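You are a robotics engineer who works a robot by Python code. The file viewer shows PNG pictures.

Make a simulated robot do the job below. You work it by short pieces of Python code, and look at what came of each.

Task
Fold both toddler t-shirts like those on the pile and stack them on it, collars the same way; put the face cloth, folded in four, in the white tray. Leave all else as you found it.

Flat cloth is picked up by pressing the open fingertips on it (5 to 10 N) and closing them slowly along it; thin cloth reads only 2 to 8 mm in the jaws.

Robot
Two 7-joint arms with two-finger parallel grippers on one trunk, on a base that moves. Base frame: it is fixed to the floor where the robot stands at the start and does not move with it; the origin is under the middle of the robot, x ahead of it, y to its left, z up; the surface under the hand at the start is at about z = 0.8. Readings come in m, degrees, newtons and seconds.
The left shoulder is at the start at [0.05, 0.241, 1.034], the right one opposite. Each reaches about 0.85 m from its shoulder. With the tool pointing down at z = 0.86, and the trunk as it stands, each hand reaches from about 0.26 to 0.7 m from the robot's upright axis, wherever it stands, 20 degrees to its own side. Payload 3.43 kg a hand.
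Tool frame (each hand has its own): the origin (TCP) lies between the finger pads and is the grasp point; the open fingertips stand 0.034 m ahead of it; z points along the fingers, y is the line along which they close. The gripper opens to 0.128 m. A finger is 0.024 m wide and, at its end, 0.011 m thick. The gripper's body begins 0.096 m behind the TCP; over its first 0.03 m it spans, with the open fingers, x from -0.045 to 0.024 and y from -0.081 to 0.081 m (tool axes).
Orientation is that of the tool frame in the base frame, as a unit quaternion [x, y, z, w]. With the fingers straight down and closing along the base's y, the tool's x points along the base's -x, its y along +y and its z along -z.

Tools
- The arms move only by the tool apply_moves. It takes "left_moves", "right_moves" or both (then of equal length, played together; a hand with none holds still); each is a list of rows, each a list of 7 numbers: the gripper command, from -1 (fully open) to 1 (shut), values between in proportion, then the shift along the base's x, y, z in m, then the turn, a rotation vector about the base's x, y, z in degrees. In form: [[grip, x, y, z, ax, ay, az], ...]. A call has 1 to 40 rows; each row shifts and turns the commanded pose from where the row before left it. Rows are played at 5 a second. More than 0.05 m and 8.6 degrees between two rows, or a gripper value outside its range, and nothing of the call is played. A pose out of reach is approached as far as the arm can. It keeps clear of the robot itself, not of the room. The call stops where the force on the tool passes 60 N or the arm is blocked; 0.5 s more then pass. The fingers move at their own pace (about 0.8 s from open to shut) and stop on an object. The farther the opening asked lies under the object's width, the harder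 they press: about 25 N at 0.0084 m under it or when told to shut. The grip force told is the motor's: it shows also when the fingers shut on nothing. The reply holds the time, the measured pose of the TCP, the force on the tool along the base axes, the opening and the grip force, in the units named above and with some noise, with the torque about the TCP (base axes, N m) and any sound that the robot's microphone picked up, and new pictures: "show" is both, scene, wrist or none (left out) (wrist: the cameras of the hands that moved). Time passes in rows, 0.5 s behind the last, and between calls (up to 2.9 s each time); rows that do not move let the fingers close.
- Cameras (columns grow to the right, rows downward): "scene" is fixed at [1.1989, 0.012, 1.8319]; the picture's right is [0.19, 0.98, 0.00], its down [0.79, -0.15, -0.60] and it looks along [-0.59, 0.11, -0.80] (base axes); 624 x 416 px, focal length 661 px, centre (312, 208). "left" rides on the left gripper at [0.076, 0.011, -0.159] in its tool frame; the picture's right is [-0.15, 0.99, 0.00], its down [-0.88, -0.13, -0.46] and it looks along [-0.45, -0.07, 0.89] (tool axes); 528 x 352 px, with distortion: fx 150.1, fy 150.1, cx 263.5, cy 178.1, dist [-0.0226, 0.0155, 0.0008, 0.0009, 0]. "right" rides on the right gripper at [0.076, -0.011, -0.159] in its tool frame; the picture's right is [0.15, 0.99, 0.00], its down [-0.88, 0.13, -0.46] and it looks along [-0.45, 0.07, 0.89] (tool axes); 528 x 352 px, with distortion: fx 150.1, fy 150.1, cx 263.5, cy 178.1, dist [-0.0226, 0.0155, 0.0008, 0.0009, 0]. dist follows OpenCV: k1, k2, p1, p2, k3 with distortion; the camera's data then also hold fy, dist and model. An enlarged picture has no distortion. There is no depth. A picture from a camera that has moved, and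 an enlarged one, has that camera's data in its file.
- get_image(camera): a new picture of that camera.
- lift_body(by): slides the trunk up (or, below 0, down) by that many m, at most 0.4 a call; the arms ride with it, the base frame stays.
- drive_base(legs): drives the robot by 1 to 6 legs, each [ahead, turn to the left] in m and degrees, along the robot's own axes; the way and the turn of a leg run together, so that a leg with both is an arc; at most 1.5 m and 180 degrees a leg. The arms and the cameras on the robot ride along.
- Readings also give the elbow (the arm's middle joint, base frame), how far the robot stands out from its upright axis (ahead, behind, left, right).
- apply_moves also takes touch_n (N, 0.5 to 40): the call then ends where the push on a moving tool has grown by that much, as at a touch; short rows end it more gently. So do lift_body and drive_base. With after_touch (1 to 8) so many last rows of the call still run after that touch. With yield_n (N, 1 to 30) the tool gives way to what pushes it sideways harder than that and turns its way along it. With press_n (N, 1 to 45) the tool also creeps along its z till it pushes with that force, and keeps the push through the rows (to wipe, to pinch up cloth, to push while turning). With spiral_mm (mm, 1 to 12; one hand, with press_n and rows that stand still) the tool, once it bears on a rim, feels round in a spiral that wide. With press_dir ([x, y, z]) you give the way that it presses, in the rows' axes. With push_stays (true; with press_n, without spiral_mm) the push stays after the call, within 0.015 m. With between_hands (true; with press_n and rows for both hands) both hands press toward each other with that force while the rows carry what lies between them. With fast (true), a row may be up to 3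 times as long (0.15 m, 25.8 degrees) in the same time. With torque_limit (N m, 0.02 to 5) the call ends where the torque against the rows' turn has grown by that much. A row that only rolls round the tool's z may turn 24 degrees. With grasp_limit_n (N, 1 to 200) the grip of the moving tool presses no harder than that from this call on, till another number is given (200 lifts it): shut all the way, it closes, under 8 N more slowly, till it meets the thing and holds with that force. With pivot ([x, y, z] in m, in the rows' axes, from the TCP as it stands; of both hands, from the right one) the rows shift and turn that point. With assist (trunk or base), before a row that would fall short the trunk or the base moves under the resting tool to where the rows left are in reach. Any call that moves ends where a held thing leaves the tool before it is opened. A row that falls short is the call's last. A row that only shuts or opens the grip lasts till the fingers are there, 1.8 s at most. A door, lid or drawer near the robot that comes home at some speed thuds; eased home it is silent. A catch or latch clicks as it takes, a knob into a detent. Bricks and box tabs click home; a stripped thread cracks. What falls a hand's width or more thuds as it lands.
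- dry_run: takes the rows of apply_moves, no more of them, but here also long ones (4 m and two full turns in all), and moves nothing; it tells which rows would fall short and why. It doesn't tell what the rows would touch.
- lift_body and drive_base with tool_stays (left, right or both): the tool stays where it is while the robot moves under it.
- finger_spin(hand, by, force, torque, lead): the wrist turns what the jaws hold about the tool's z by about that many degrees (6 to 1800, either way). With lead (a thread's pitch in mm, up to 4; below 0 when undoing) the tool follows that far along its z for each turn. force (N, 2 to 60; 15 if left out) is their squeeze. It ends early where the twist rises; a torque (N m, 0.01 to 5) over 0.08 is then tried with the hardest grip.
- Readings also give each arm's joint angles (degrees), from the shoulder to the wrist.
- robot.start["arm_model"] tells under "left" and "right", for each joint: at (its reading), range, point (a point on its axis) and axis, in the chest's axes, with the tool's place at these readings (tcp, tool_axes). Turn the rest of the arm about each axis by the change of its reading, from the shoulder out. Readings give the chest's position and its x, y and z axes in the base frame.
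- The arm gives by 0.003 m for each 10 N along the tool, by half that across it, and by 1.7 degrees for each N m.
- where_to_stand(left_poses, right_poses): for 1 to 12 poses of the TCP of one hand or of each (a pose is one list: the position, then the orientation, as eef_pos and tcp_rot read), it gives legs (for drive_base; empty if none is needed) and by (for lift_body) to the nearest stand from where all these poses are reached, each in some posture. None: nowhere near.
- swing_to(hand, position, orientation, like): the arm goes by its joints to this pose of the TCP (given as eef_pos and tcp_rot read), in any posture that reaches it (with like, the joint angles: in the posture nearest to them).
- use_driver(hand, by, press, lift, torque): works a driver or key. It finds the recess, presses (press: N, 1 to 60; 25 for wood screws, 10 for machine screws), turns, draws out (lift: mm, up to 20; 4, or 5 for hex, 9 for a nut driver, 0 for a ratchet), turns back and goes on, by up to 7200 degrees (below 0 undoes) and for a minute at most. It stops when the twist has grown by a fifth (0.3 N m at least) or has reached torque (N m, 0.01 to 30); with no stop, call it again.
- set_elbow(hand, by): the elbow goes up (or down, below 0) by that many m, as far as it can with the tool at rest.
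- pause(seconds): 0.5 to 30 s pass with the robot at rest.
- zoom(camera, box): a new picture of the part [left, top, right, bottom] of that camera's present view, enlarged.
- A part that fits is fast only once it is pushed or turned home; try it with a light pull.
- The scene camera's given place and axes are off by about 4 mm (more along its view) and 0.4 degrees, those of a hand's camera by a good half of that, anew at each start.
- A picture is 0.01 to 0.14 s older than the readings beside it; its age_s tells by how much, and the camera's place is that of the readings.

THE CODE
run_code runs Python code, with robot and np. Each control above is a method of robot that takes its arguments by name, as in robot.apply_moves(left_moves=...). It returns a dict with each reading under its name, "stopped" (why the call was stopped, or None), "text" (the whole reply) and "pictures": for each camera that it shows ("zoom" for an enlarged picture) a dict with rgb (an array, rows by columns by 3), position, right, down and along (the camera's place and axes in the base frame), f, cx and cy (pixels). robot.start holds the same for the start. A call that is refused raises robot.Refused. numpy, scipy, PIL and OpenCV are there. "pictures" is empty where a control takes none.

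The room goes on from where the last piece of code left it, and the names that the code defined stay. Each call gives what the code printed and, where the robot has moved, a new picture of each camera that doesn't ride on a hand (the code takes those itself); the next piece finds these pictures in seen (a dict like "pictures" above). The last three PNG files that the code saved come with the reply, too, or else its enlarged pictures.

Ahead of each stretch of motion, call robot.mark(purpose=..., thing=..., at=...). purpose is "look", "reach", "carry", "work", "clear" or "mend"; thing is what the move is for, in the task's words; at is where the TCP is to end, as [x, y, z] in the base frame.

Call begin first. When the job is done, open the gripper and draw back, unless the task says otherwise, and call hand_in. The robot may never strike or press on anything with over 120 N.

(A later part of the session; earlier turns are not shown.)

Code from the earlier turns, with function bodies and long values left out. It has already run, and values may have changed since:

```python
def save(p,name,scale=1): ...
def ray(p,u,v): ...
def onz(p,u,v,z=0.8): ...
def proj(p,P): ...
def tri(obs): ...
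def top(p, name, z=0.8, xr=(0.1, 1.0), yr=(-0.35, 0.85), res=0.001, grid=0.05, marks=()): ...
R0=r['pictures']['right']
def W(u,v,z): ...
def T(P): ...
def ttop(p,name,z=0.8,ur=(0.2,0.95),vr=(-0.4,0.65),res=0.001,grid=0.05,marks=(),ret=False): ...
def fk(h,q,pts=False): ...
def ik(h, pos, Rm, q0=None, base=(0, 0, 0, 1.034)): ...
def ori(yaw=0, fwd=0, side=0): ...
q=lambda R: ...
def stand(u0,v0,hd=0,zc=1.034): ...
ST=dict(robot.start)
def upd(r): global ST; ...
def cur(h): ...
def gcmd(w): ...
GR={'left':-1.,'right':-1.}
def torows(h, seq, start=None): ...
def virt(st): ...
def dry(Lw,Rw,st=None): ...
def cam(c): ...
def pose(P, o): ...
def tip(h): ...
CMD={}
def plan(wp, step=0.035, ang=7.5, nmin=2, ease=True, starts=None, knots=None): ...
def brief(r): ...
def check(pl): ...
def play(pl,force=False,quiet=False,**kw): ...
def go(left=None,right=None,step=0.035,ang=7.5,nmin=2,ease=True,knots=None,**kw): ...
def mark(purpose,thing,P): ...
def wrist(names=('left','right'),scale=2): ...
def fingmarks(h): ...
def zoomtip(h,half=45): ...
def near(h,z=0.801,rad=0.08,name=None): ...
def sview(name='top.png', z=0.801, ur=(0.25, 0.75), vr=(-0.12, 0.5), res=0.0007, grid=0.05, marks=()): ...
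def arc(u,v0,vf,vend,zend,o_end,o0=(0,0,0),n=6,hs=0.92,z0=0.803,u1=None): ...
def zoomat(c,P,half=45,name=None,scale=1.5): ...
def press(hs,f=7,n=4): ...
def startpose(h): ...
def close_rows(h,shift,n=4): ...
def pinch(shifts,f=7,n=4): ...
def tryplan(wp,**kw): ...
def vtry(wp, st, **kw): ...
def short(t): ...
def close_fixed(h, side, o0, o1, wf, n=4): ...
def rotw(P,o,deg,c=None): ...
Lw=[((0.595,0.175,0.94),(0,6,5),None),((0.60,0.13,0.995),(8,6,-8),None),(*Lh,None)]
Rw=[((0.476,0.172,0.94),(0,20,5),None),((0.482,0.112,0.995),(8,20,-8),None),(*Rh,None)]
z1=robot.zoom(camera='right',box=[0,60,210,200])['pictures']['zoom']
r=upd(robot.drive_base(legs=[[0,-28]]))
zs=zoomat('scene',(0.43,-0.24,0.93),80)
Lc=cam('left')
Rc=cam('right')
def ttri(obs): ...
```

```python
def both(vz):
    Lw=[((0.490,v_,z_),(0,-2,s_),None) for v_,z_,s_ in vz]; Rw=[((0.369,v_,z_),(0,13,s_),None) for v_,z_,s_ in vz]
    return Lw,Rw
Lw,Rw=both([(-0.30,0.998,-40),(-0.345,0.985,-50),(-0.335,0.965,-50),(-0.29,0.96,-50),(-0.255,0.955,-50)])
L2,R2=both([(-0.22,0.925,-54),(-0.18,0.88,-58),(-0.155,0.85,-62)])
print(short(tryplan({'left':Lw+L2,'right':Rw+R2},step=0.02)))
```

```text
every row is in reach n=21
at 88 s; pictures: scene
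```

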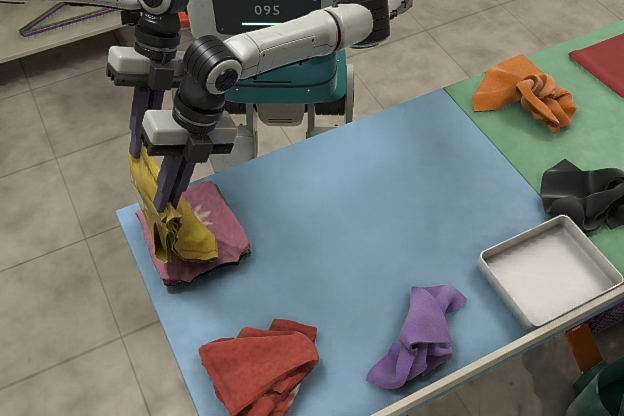

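```python
mark('carry','folded yellow t-shirt onto the pile',(0.37,-0.155,0.85))
Lw,Rw=both([(-0.30,0.998,-40),(-0.345,0.988,-50)])
r=go(Lw,Rw,step=0.02)
zs=zoomat('scene',(0.45,-0.3,0.9),70,'z.png'); Lc=cam('left'); Rc=cam('right'); save(Lc,'l.png',2); save(Rc,'r.png',2)
```

```text
t 89.8 stopped None
 left tip [ 0.4896 -0.3455  0.9884] w 0.0077 gf 17.1 F [1.2, -2.9, -0.5] q [107, -7, -94, 46, -62, 48, -104]
 right tip [ 0.369 -0.345  0.988] w 0.0064 gf 20.1 F [3.0, 2.1, 1.2] q [135, 36, -117, 116, -103, 99, -144] chest z 1.034 ["left joints allow a turn about the tool's z of: [70.0, -300.0]", "right joints allow a turn about the tool's z of: [320.0, -30.0]"]
at 91 s; pictures: scene, z.png, l.png, r.png
```

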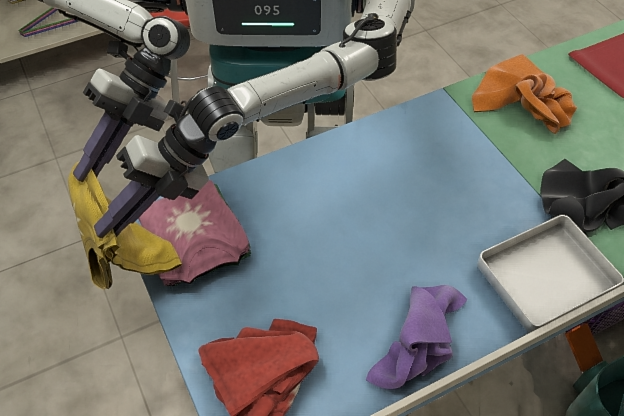

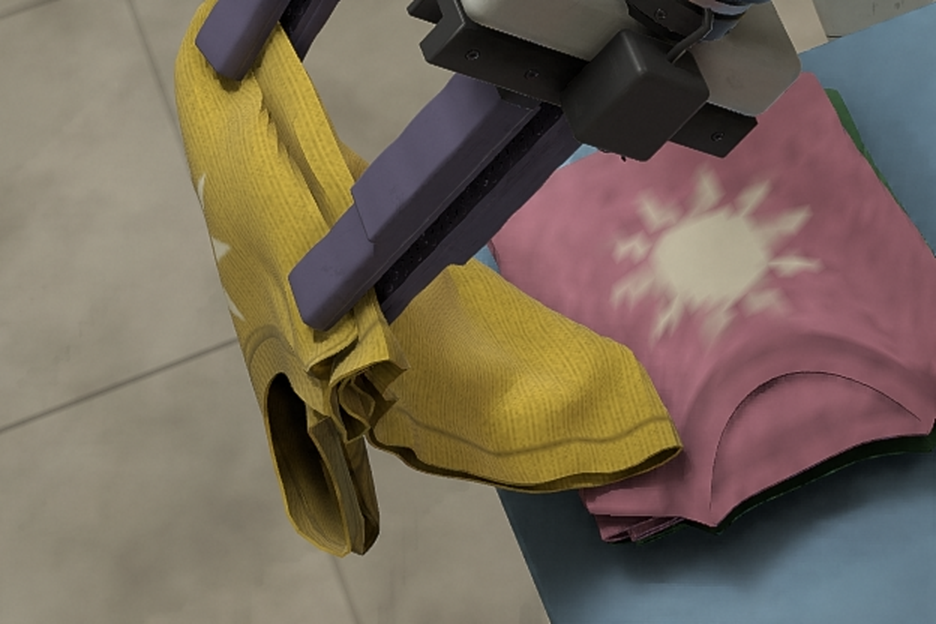

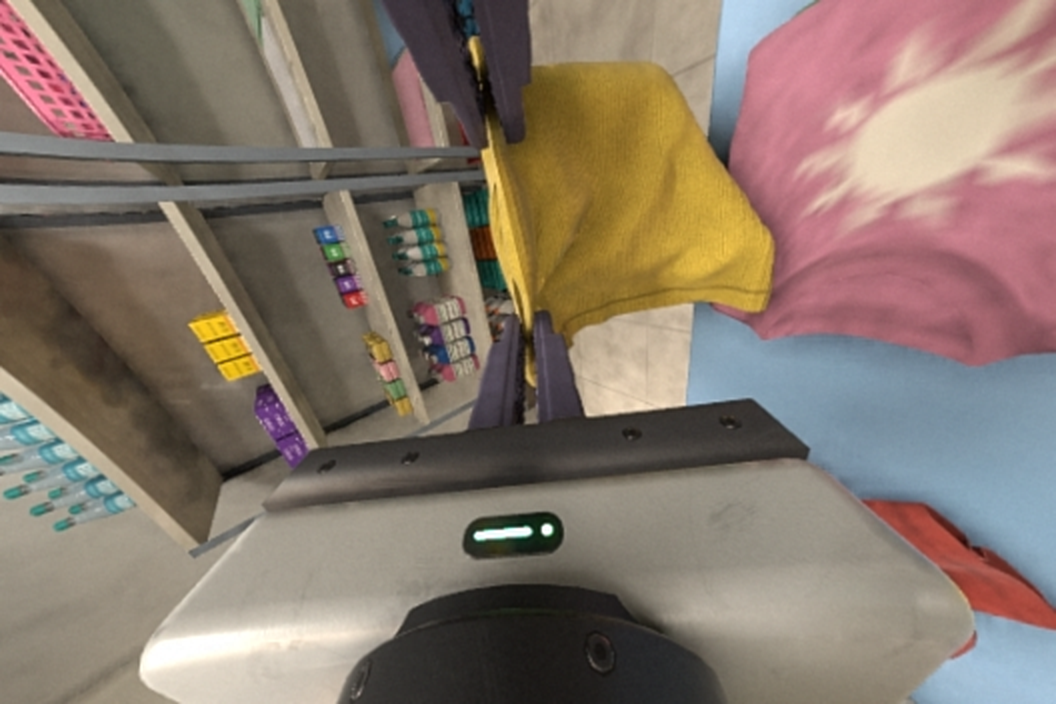

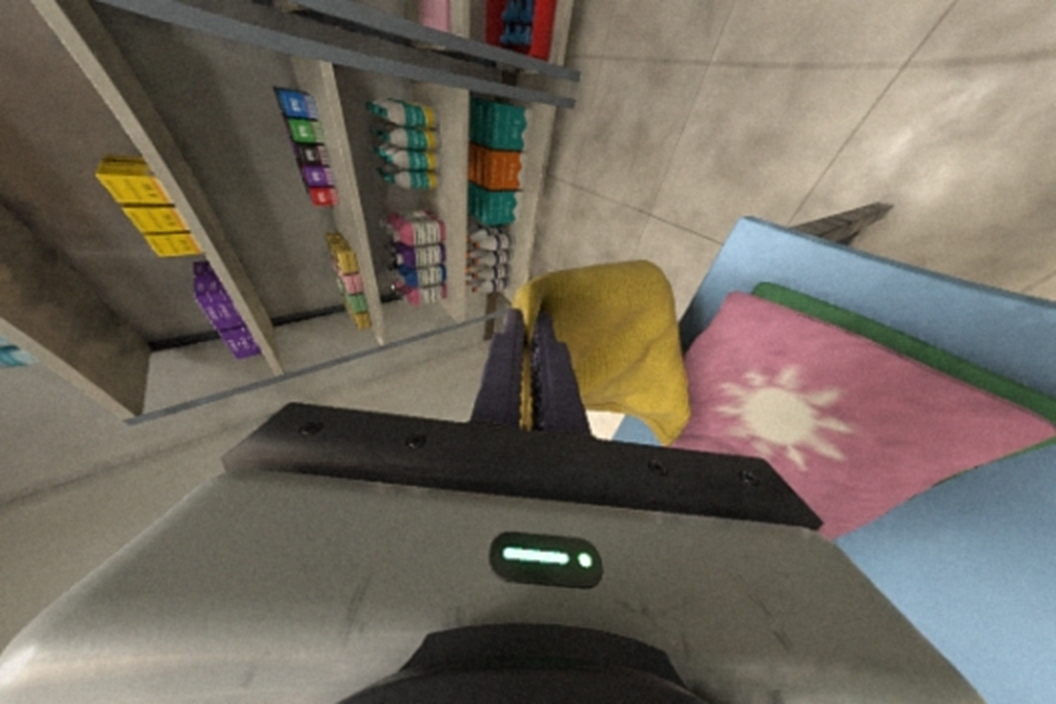

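```python
print('hem corner',ttri([(zs,681/1.5,449/1.5),(Lc,763/2,310/2),(Rc,668/2,446/2)]))
print('second',ttri([(zs,630/1.5,348/1.5),(Lc,771/2,232/2),(Rc,690/2,410/2)]))
print('fold corner',ttri([(Lc,660/2,66/2),(Rc,650/2,262/2)]))
zoomat('left',(0.49,-0.29,0.86),50,'a.png');zoomat('right',(0.45,-0.29,0.86),50,'b.png');zoomat('scene',(0.49,-0.32,0.89),38,'c.png');
```

```text
hem corner (array([ 0.507 , -0.2461,  0.8451]), [(-1.7, -0.4), (0.9, 0.7), (0.0, -0.3)])
second (array([ 0.4526, -0.2495,  0.8446]), [(-4.2, 0.9), (1.6, -0.2), (0.2, 0.5)])
fold corner (array([ 0.3398, -0.3374,  0.8517]), [(-5.8, 2.6), (4.4, 0.9)])
at 91 s; pictures: a.png, b.png, c.png
```

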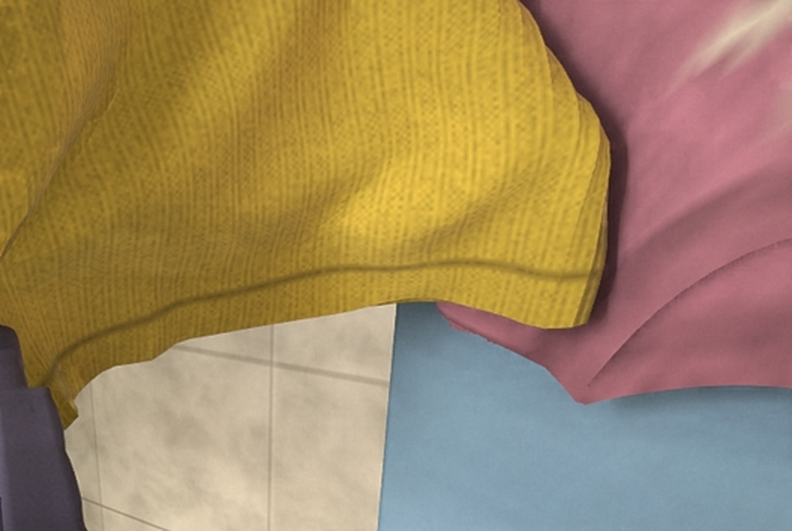

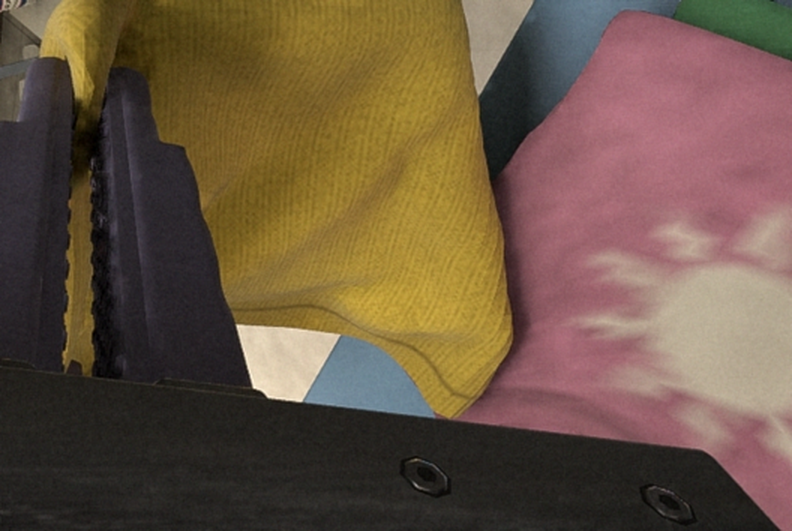

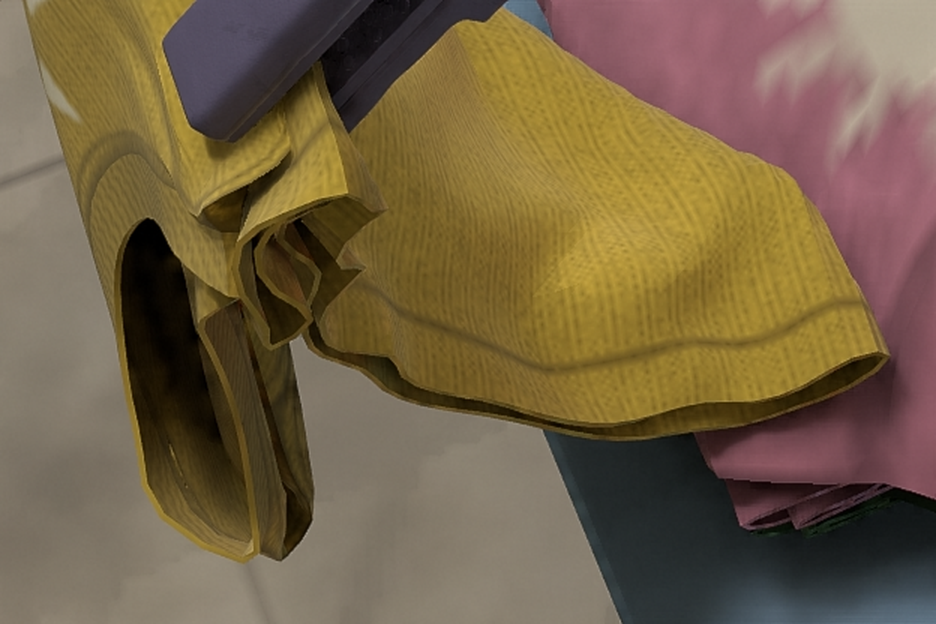

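```python
mark('carry','folded yellow t-shirt onto the pile',(0.37,-0.155,0.85))
Lw,Rw=both([(-0.30,0.985,-50),(-0.26,0.968,-50),(-0.235,0.95,-52)])
r=go(Lw,Rw,step=0.015)
zs=zoomat('scene',(0.47,-0.26,0.88),50,'z.png'); Lc=cam('left'); Rc=cam('right'); save(Lc,'l.png',2); save(Rc,'r.png',2)
```

```text
t 93.3 stopped None
 left tip [ 0.4898 -0.2347  0.9494] w 0.0077 gf 17.3 F [1.1, -3.2, -0.8] q [109, 19, -101, 86, -72, 35, -88]
 right tip [ 0.3694 -0.2352  0.9497] w 0.0064 gf 19.1 F [0.8, 0.4, 0.9] q [136, 14, -118, 119, -92, 98, -123] chest z 1.0336 ["left joints allow a turn about the tool's z of: [80.0, -340.0]", "right joints allow a turn about the tool's z of: [290.0, -40.0]"]
at 94 s; pictures: scene, z.png, l.png, r.png
```

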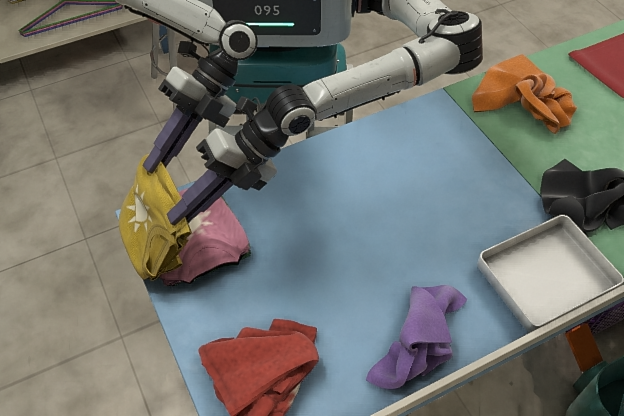

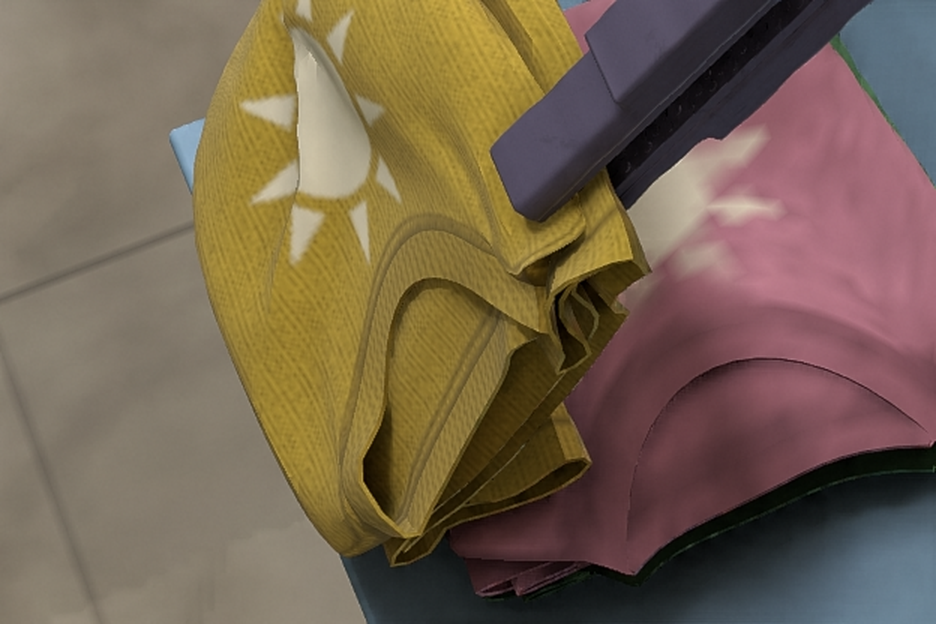

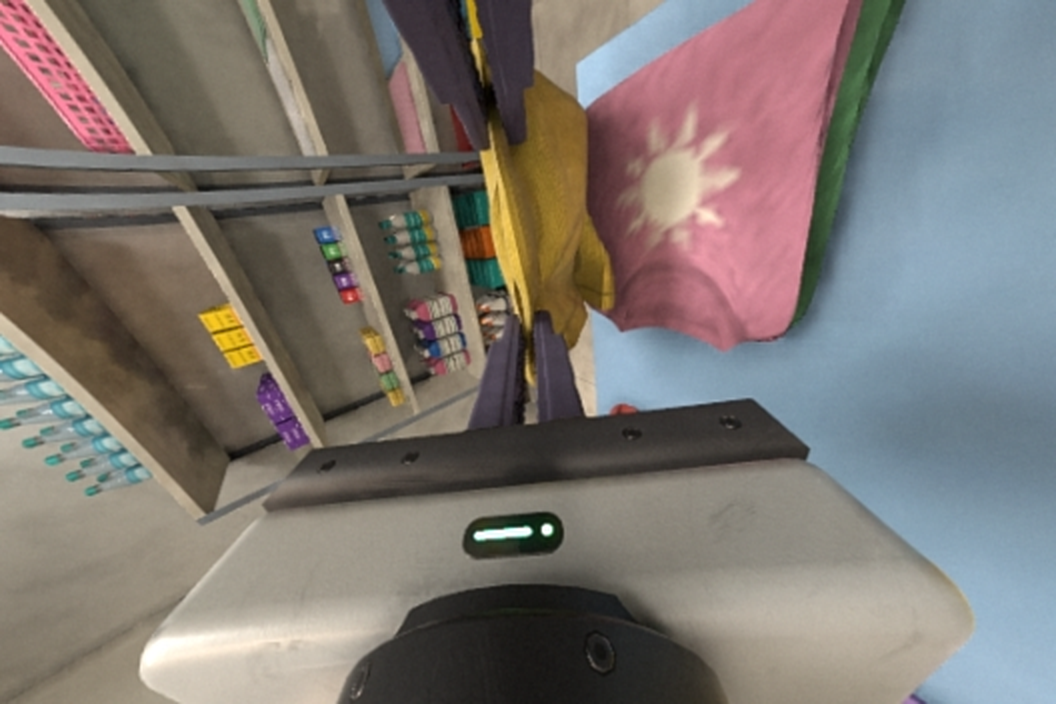

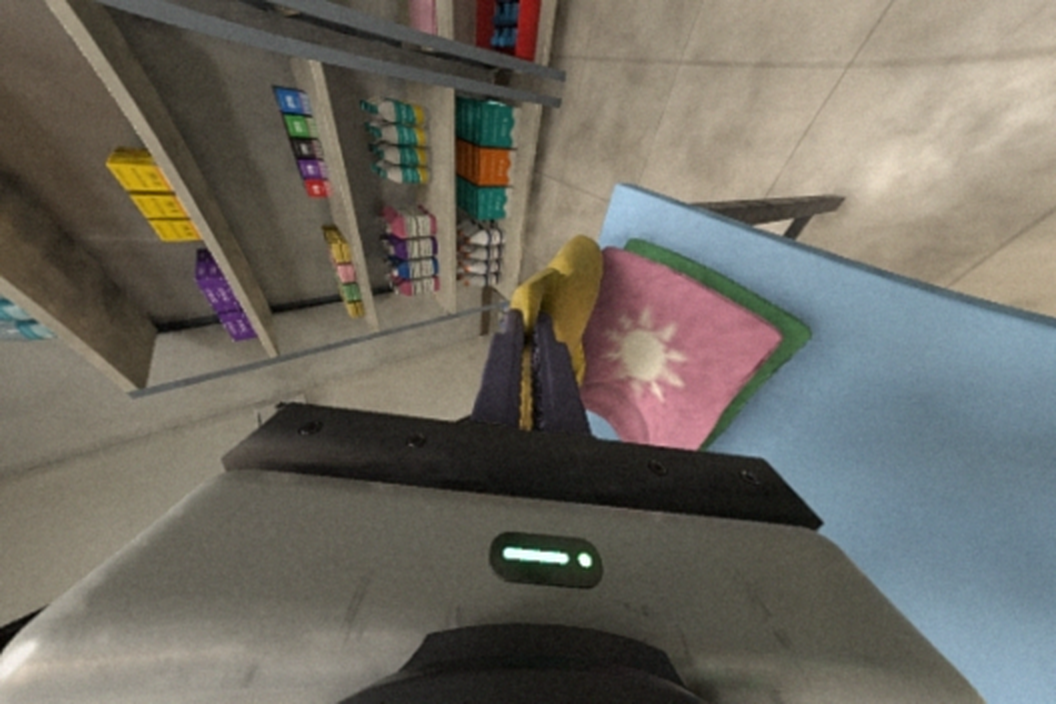

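```python
Lw,Rw=both([(-0.195,0.915,-56),(-0.165,0.875,-60),(-0.152,0.853,-62)])
r=go(Lw,Rw,step=0.015)
zs=zoomat('scene',(0.45,-0.2,0.85),50,'z.png'); 
zz=sview(z=0.842,ur=(0.28,0.58),vr=(-0.35,-0.05),res=0.0005,marks=[(0.335,-0.124),(0.34,-0.282),(0.505,-0.287),(0.505,-0.118),(0.532,-0.153),(0.534,-0.246)])
save(zoomtip('left',90),'left.png',1.5)
```

```text
t 96.0 stopped None
 left tip [ 0.4892 -0.1522  0.8532] w 0.0077 gf 16.6 F [0.8, -5.1, 2.1] q [100, 37, -113, 107, -107, 10, -68]
 right tip [ 0.3687 -0.1521  0.8534] w 0.0067 gf 19.9 F [1.2, 1.2, 1.3] q [124, -15, -123, 112, -89, 101, -102] chest z 1.0338 ["left joints allow a turn about the tool's z of: [170.0, -300.0]", "right joints allow a turn about the tool's z of: [60.0, -70.0]"]
at 96 s; pictures: scene, z.png, top.png, left.png
```

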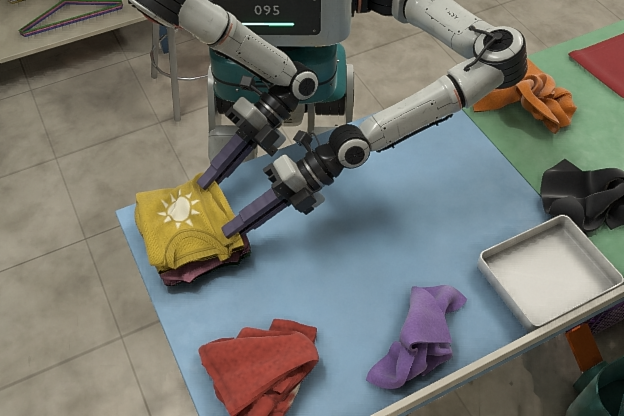

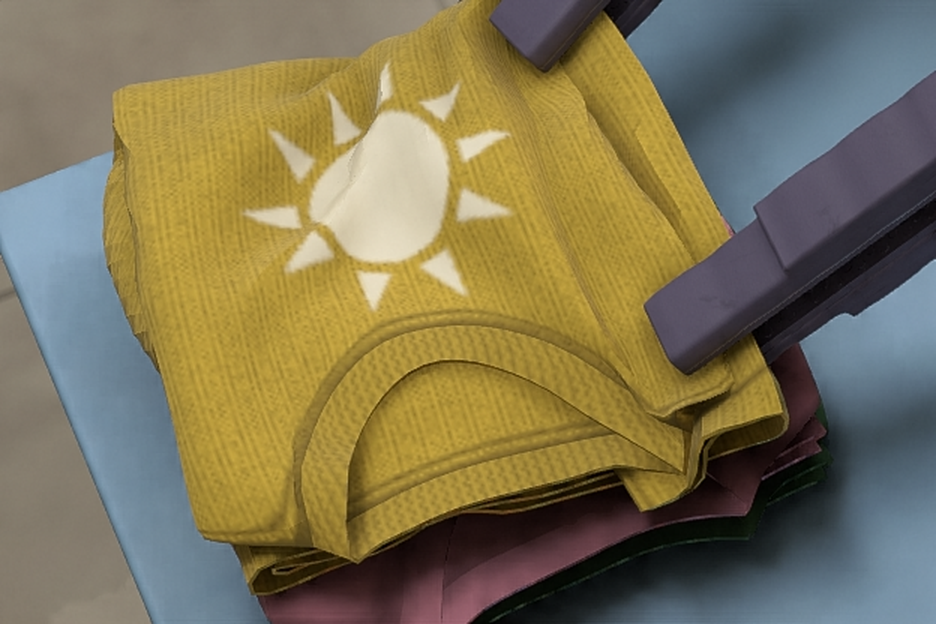

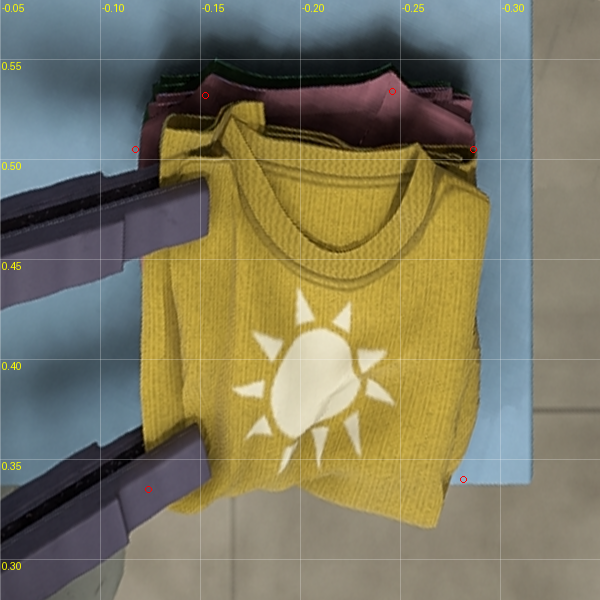

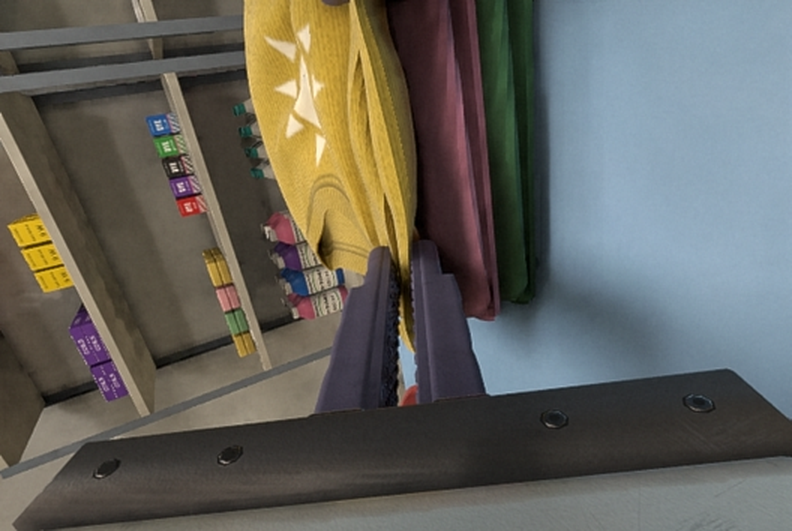

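```python
def w2(u_,v_,z_,s_,g=None): return ((u_+0.1205,v_,z_),(0,-2,s_),g),((u_,v_,z_),(0,13,s_),g)
seq=[w2(0.375,-0.143,0.849,-62)]
r=go([s[0] for s in seq],[s[1] for s in seq],step=0.006,quiet=True)
mark('clear','folded yellow t-shirt',(0.375,-0.07,0.88))
seq=[w2(0.375,-0.139,0.855,-62,0.022)]
r=go([s[0] for s in seq],[s[1] for s in seq],nmin=2,quiet=True)
seq=[w2(0.375,-0.10,0.862,-61),w2(0.378,-0.075,0.885,-55)]
r=go([s[0] for s in seq],[s[1] for s in seq],step=0.015)
zs=zoomat('scene',(0.45,-0.2,0.85),50,'z.png'); 
PILE=[(0.335,-0.124),(0.34,-0.282),(0.505,-0.287),(0.505,-0.118),(0.532,-0.153),(0.534,-0.246)]
zz=sview(z=0.85,ur=(0.28,0.58),vr=(-0.35,-0.05),res=0.0005,marks=PILE)
zoomat('left',(0.44,-0.18,0.85),90,'left.png');
```

```text
t 99.7 stopped None
 left tip [ 0.4979 -0.0744  0.8849] w 0.0218 gf 0.0 F [1.8, -2.6, -0.6] q [110, 49, -113, 115, -78, 23, -93]
 right tip [ 0.3783 -0.0747  0.8855] w 0.0214 gf 0.2 F [2.1, -1.5, -0.6] q [119, -15, -107, 104, -88, 113, -106] chest z 1.0348 ["left joints allow a turn about the tool's z of: [80.0, -360.0]", "right joints allow a turn about the tool's z of: [80.0, -60.0]"]
at 100 s; pictures: scene, z.png, top.png, left.png
```

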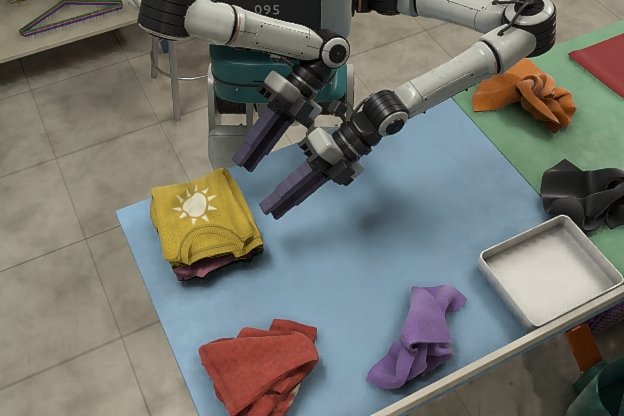

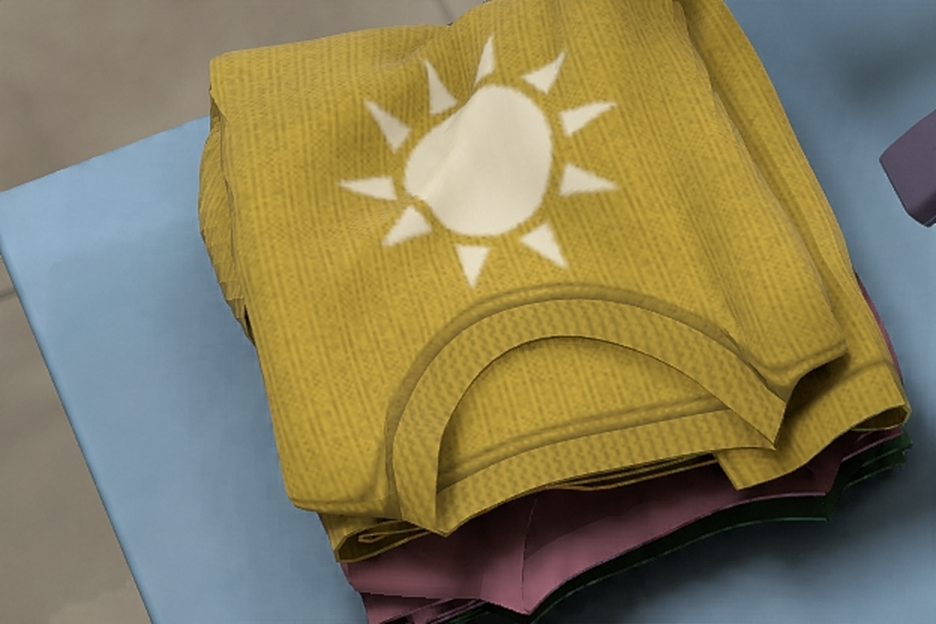

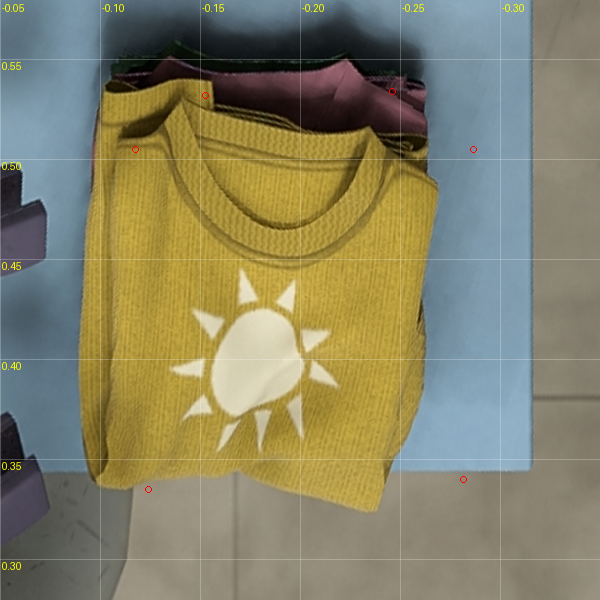

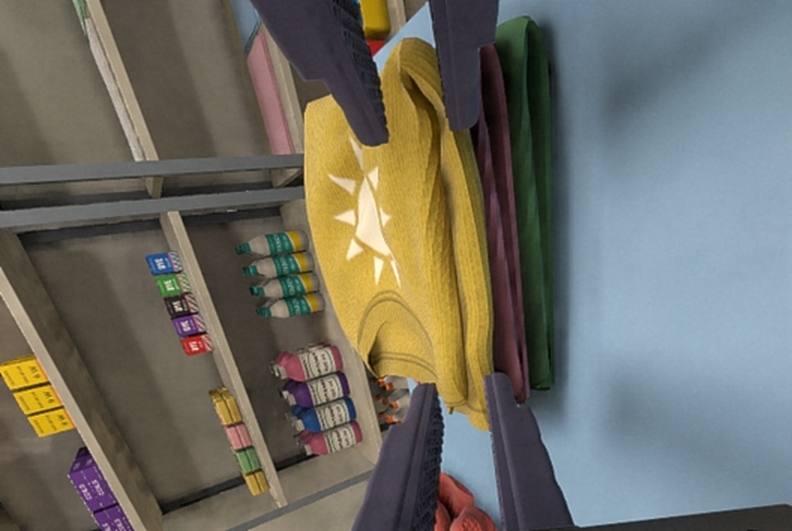

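```python
zs=zoomat('scene',(0.43,-0.18,0.85),55,'z.png'); zl=zoomat('left',(0.43,-0.19,0.85),85,'left.png'); zr=zoomat('right',(0.43,-0.19,0.85),85,'right.png')
```

```text
at 100 s; pictures: z.png, left.png, right.png
```

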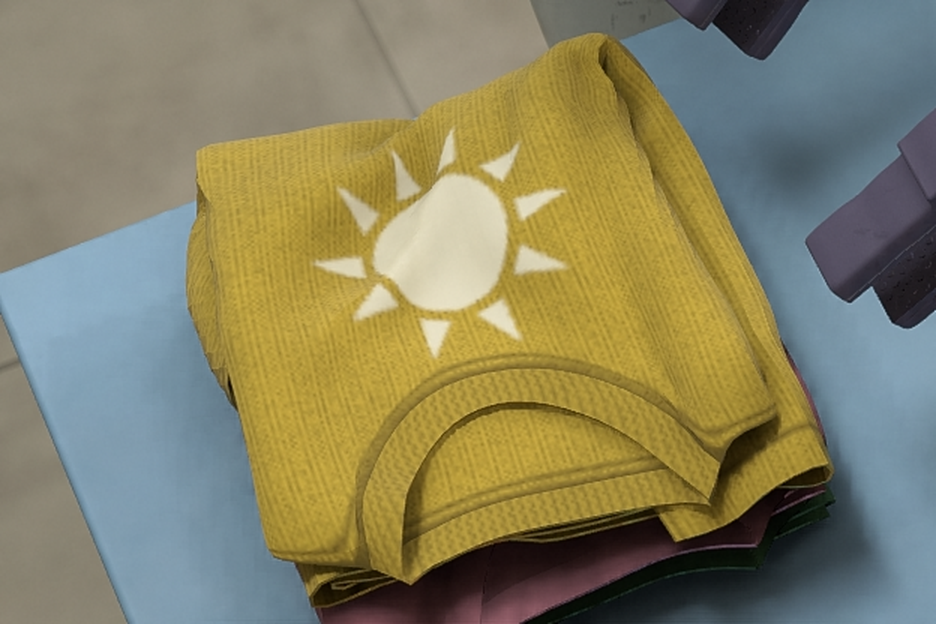

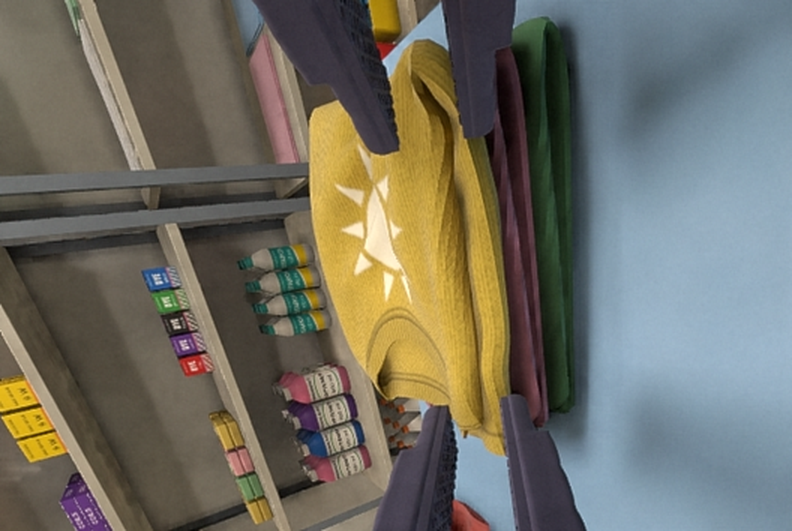

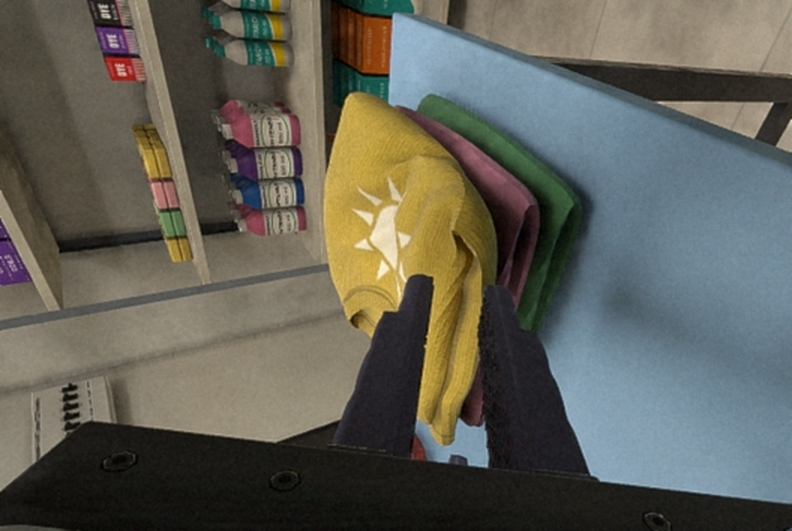

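```python
def t3(*a): return ttri([(p_,x/1.5,y/1.5) for p_,x,y in a])
print('ray to right',t3((zs,314,264),(zl,341,231),(zr,351,212)))
print('ray near right',t3((zs,337,187),(zl,334,184),(zr,357,188)))
print('ray far right',t3((zs,353,320),(zl,354,275),(zr,354,247)))
print('ray far',t3((zs,436,359),(zl,388,302),(zr,377,280)))
print('near right corner',t3((zs,198,150),(zl,312,110),(zr,350,94)))
print('right collar pt',t3((zs,411,584),(zl,384,400),(zr,352,325)))
print('hem left corner',t3((zs,830,478),(zl,500,452),(zr,445,443)))
print('green near-left corner',t3((zl,553,19),(zr,580,200)))
```

```text
ray to right (array([ 0.4027, -0.2218,  0.8691]), [(-2.0, 0.6), (-1.9, -1.6), (1.7, 1.9)])
ray near right (array([ 0.3794, -0.2052,  0.8727]), [(-2.5, 0.8), (-1.9, -2.5), (1.6, 2.6)])
ray far right (array([ 0.4284, -0.2185,  0.8683]), [(-2.7, 0.5), (-1.6, -1.8), (1.5, 2.3)])
ray far (array([ 0.4471, -0.1993,  0.8581]), [(-2.9, 0.6), (-2.1, -1.6), (2.0, 2.3)])
near right corner (array([ 0.335 , -0.2396,  0.8621]), [(-3.0, 0.0), (-1.9, -2.9), (1.9, 3.4)])
right collar pt (array([ 0.5192, -0.2383,  0.8591]), [(-10.4, -3.7), (-0.3, -0.7), (2.4, 3.6)])
hem left corner (array([ 0.5346, -0.1055,  0.847 ]), [(-8.8, -3.3), (3.4, 2.1), (-0.1, 1.3)])
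green near-left corner (array([ 0.3442, -0.093 ,  0.8024]), [(0.8, -0.4), (-0.7, -0.0)])
at 100 s; pictures: none, as the robot has not moved
```

```python
Lw=[((0.51,-0.02,0.92),(0,0,-40),None),((0.53,0.08,0.94),(0,0,-18),None),((0.53,0.16,0.94),(0,0,0),None),((0.53,0.18,0.94),(0,0,0),None)]
Rw=[((0.38,-0.10,0.915),(0,10,-38),0.03),((0.385,-0.17,0.915),(0,5,-16),None),((0.388,-0.203,0.895),(0,0,0),None),((0.388,-0.205,0.872),(0,0,0),None)]
print(short(tryplan({'left':Lw,'right':Rw})))
mark('mend','yellow t-shirt on the pile',(0.388,-0.205,0.85))
r=go(Lw,Rw)
r=go(right=[((0.388,-0.205,0.838),(0,0,0),None)],step=0.004,touch_n=5)
CMD.clear()
zs=zoomat('scene',(0.43,-0.18,0.85),55,'z.png'); zl=zoomat('left',(0.43,-0.19,0.85),45,'left.png'); zr=zoomat('right',(0.43,-0.19,0.85),85,'right.png')
```

```text
every row is in reach n=10
t 102.2 stopped None
 left tip [0.5295 0.18   0.9399] w 0.0218 gf 0.1 F [1.3, -1.8, -0.2] q [135, 51, -114, 105, -61, 94, -102]
 right tip [ 0.3874 -0.2048  0.8718] w 0.0294 gf 0.1 F [1.2, 2.2, -1.0] q [113, 35, -101, 95, -71, 90, -149] chest z 1.0338 ["left joints allow a turn about the tool's z of: [70.0, -280.0]", "right joints allow a turn about the tool's z of: [340.0, -20.0]"]
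t 104.4 stopped stopped in row 9 (right hand): the force on the tool changed by as much as was asked; the commanded pose now lies on the row's line, as far along as the tool got
 left tip [0.5294 0.1796 0.9397] w 0.0218 gf 0.1 F [0.7, -2.2, -0.2] q [135, 50, -114, 105, -61, 94, -102]
 right tip [ 0.3878 -0.2051  0.8507] w 0.0294 gf 0.1 F [1.2, 0.7, 2.0] q [111, 35, -102, 97, -73, 88, -149] chest z 1.0338 ["right joints allow a turn about the tool's z of: [340.0, -20.0]", "stopped in row 9 (right hand): the force on the tool changed by as much as was asked; the commanded pose now lies on the row's line, as far along as the tool got"]
at 104 s; pictures: scene, z.png, left.png, right.png
```

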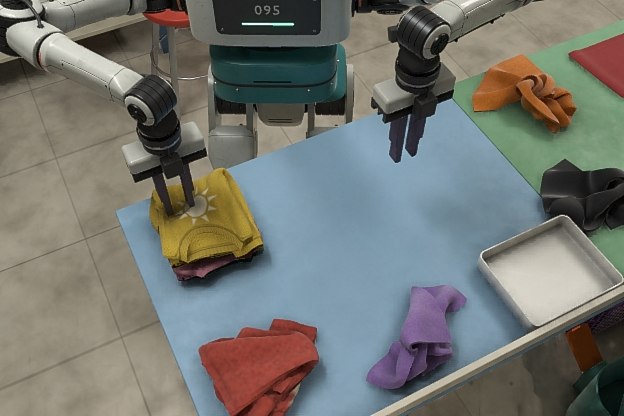

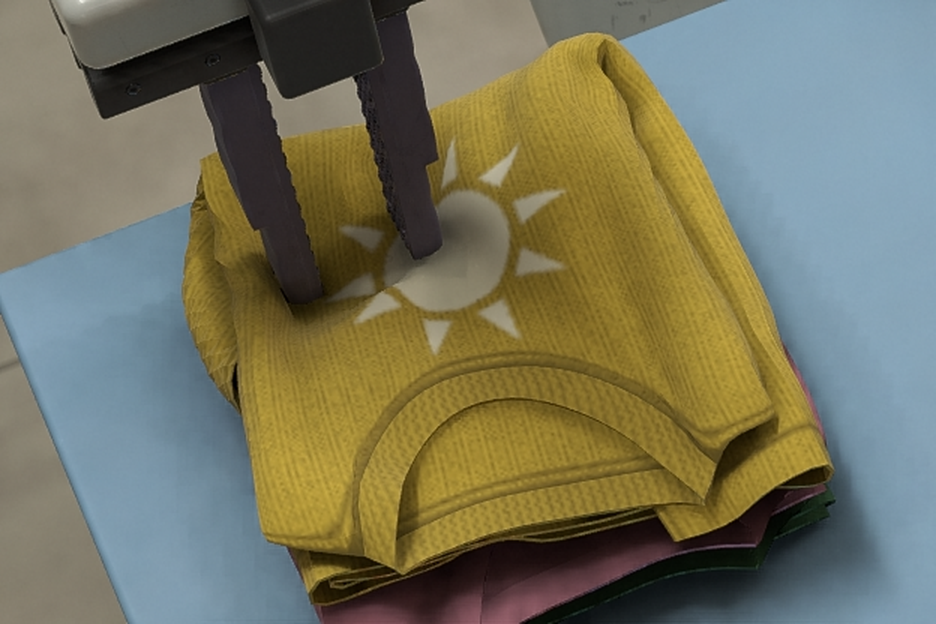

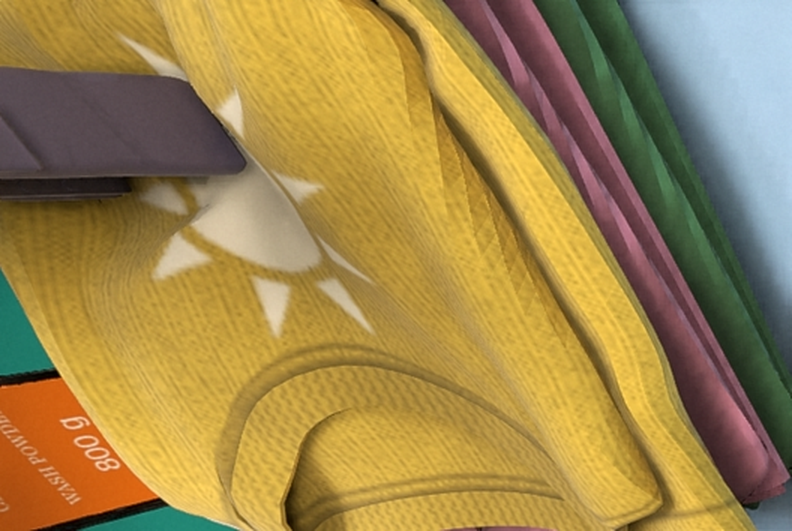

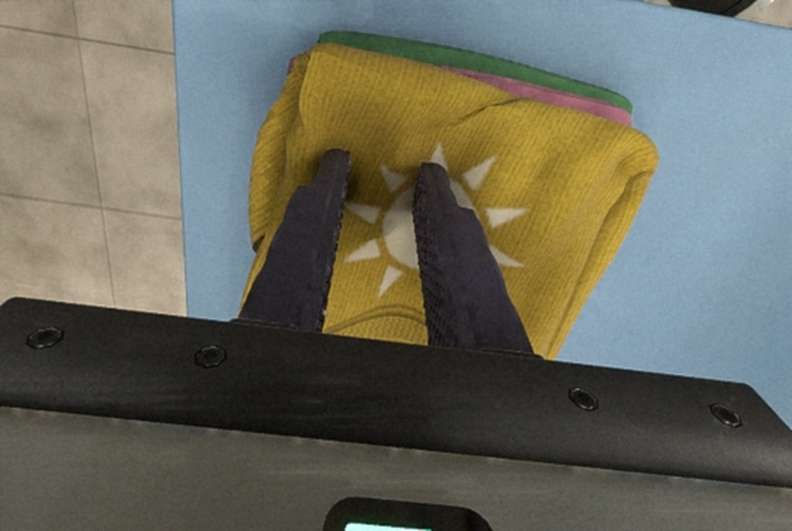

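```python
mark('mend','the pile, back to its place',(0.386,-0.226,0.85))
g=GR['right']
rows=[[g,0,0,0,0,0,0]]*2+[[g,*map(float,W(-0.0005,-0.0042,0)),0,0,0]]*5+[[g,0,0,0,0,0,0]]
r=upd(robot.apply_moves(right_moves=rows,press_n=5)); brief(r); CMD.clear()
mark('clear','the pile',(0.43,-0.2,0.93))
r=go(right=[((0.387,-0.226,0.89),(0,0,0),None),((0.43,-0.20,0.94),(0,5,0),None)],step=0.03)
zs=zoomat('scene',(0.43,-0.2,0.85),55,'z.png'); zl=zoomat('left',(0.43,-0.2,0.85),45,'left.png'); zr=zoomat('right',(0.43,-0.2,0.85),70,'right.png')
```

```text
t 106.2 stopped None
 left tip [0.5295 0.1797 0.9397] w 0.0218 gf 0.0 F [0.8, -2.2, -0.4] q [135, 50, -114, 105, -61, 94, -102]
 right tip [ 0.3858 -0.2252  0.8494] w 0.0294 gf 0.0 F [0.7, 3.5, 5.0] q [110, 38, -102, 96, -74, 89, -152] chest z 1.0338 ["right joints allow a turn about the tool's z of: [340.0, -20.0]"]
t 107.7 stopped None
 left tip [0.5296 0.1796 0.9398] w 0.0218 gf 0.1 F [0.8, -1.7, -0.4] q [135, 50, -114, 105, -61, 94, -102]
 right tip [ 0.4292 -0.2004  0.9398] w 0.0294 gf 0.0 F [-0.1, 1.0, -1.2] q [117, 29, -97, 85, -70, 94, -152] chest z 1.0342 ["right joints allow a turn about the tool's z of: [340.0, -20.0]"]
at 108 s; pictures: scene, z.png, left.png, right.png
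```

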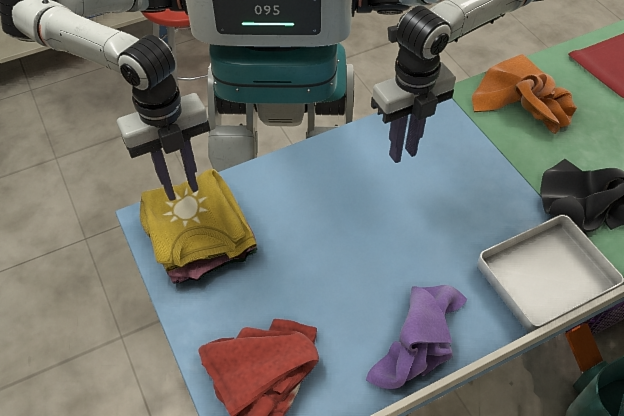

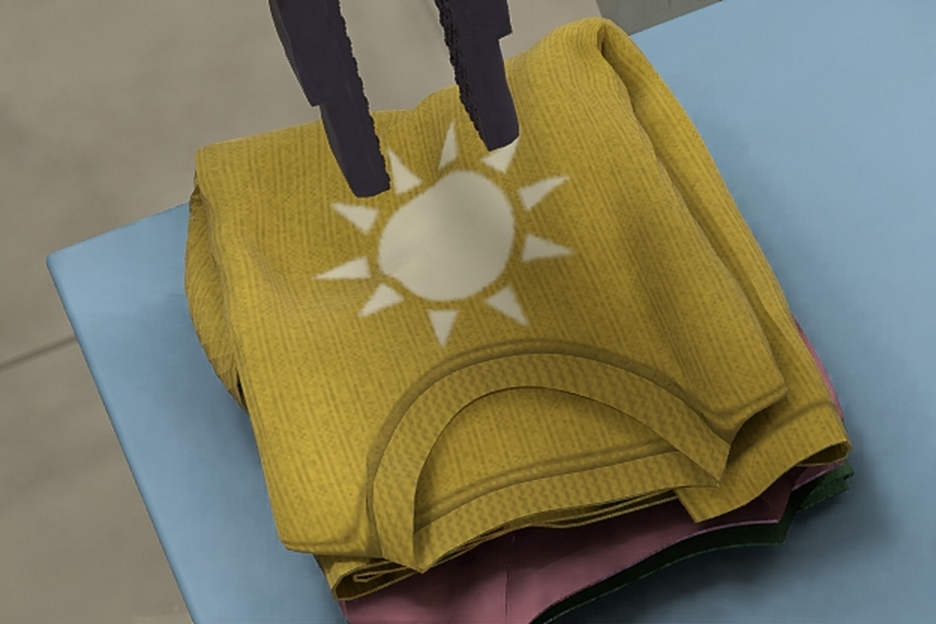

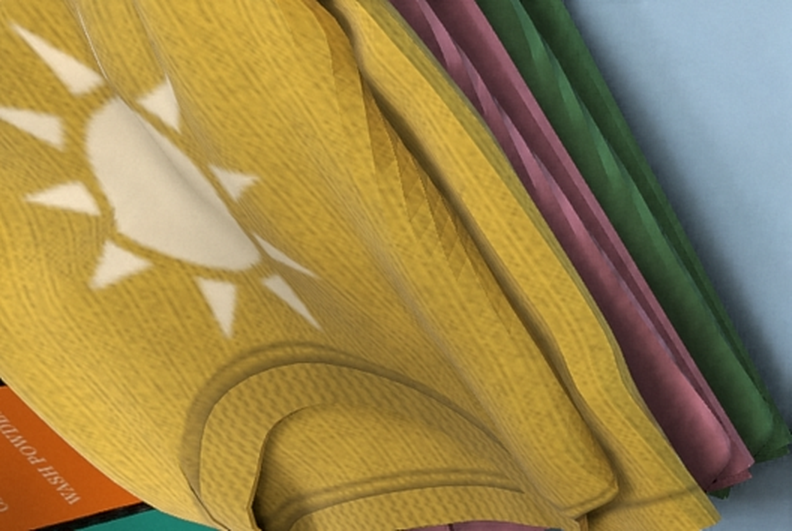

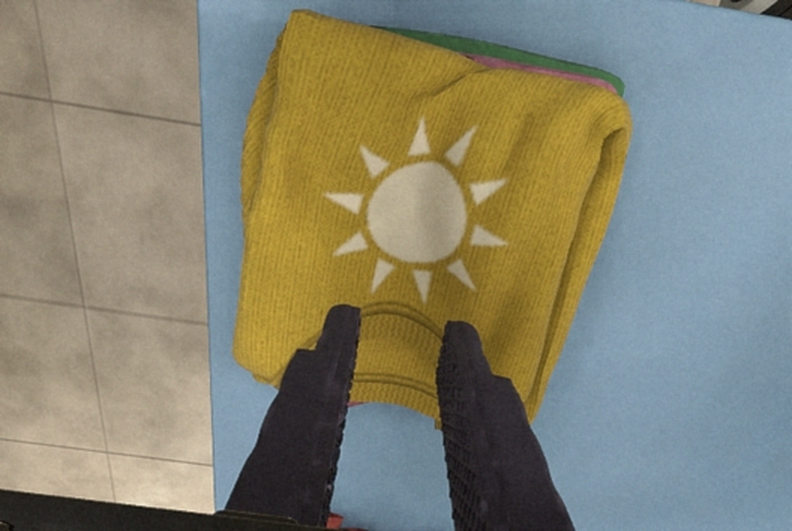

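```python
print('ray to right',t3((zs,313,278),(zl,25,198),(zr,323,194)))
print('ray far right',t3((zs,359,316),(zl,90,288),(zr,333,254)))
print('ray far',t3((zs,443,348),(zl,232,337),(zr,373,292)))
print('ray near right',t3((zs,331,205),(zr,361,145)))
print('ray near',t3((zs,388,148),(zl,10,22),(zr,422,117)))
print('ray left',t3((zs,574,254),(zl,317,277),(zr,476,291)))
print('near right corner',t3((zs,198,150),(zr,294,11)))
ttop(zr,'a.png',z=0.855,ur=(0.28,0.58),vr=(-0.35,-0.05),res=0.0005,marks=PILE)
zz=sview(z=0.855,ur=(0.28,0.58),vr=(-0.35,-0.05),res=0.0005,marks=PILE)
zz=sview('b.png',z=0.827,ur=(0.28,0.58),vr=(-0.35,-0.05),res=0.0005,marks=PILE)
```

```text
ray to right (array([ 0.3989, -0.2408,  0.8533]), [(2.0, 4.3), (-11.0, -6.6), (0.4, 1.5)])
ray far right (array([ 0.4246, -0.2333,  0.8598]), [(1.9, 4.0), (-9.3, -5.7), (0.4, 1.5)])
ray far (array([ 0.4434, -0.2124,  0.8529]), [(3.2, 3.6), (-8.1, -4.9), (-0.3, 1.1)])
ray near right (array([ 0.3738, -0.2258,  0.8573]), [(0.7, -0.2), (-0.4, -0.1)])
ray near (array([ 0.3609, -0.201 ,  0.8558]), [(2.2, 3.0), (-10.8, -9.3), (-1.0, 2.7)])
ray left (array([ 0.4324, -0.1623,  0.8604]), [(3.5, 2.1), (-6.2, -4.3), (-1.1, 0.8)])
near right corner (array([ 0.329 , -0.2575,  0.8536]), [(-0.3, -0.0), (0.3, 0.1)])
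at 108 s; pictures: a.png, top.png, b.png
```

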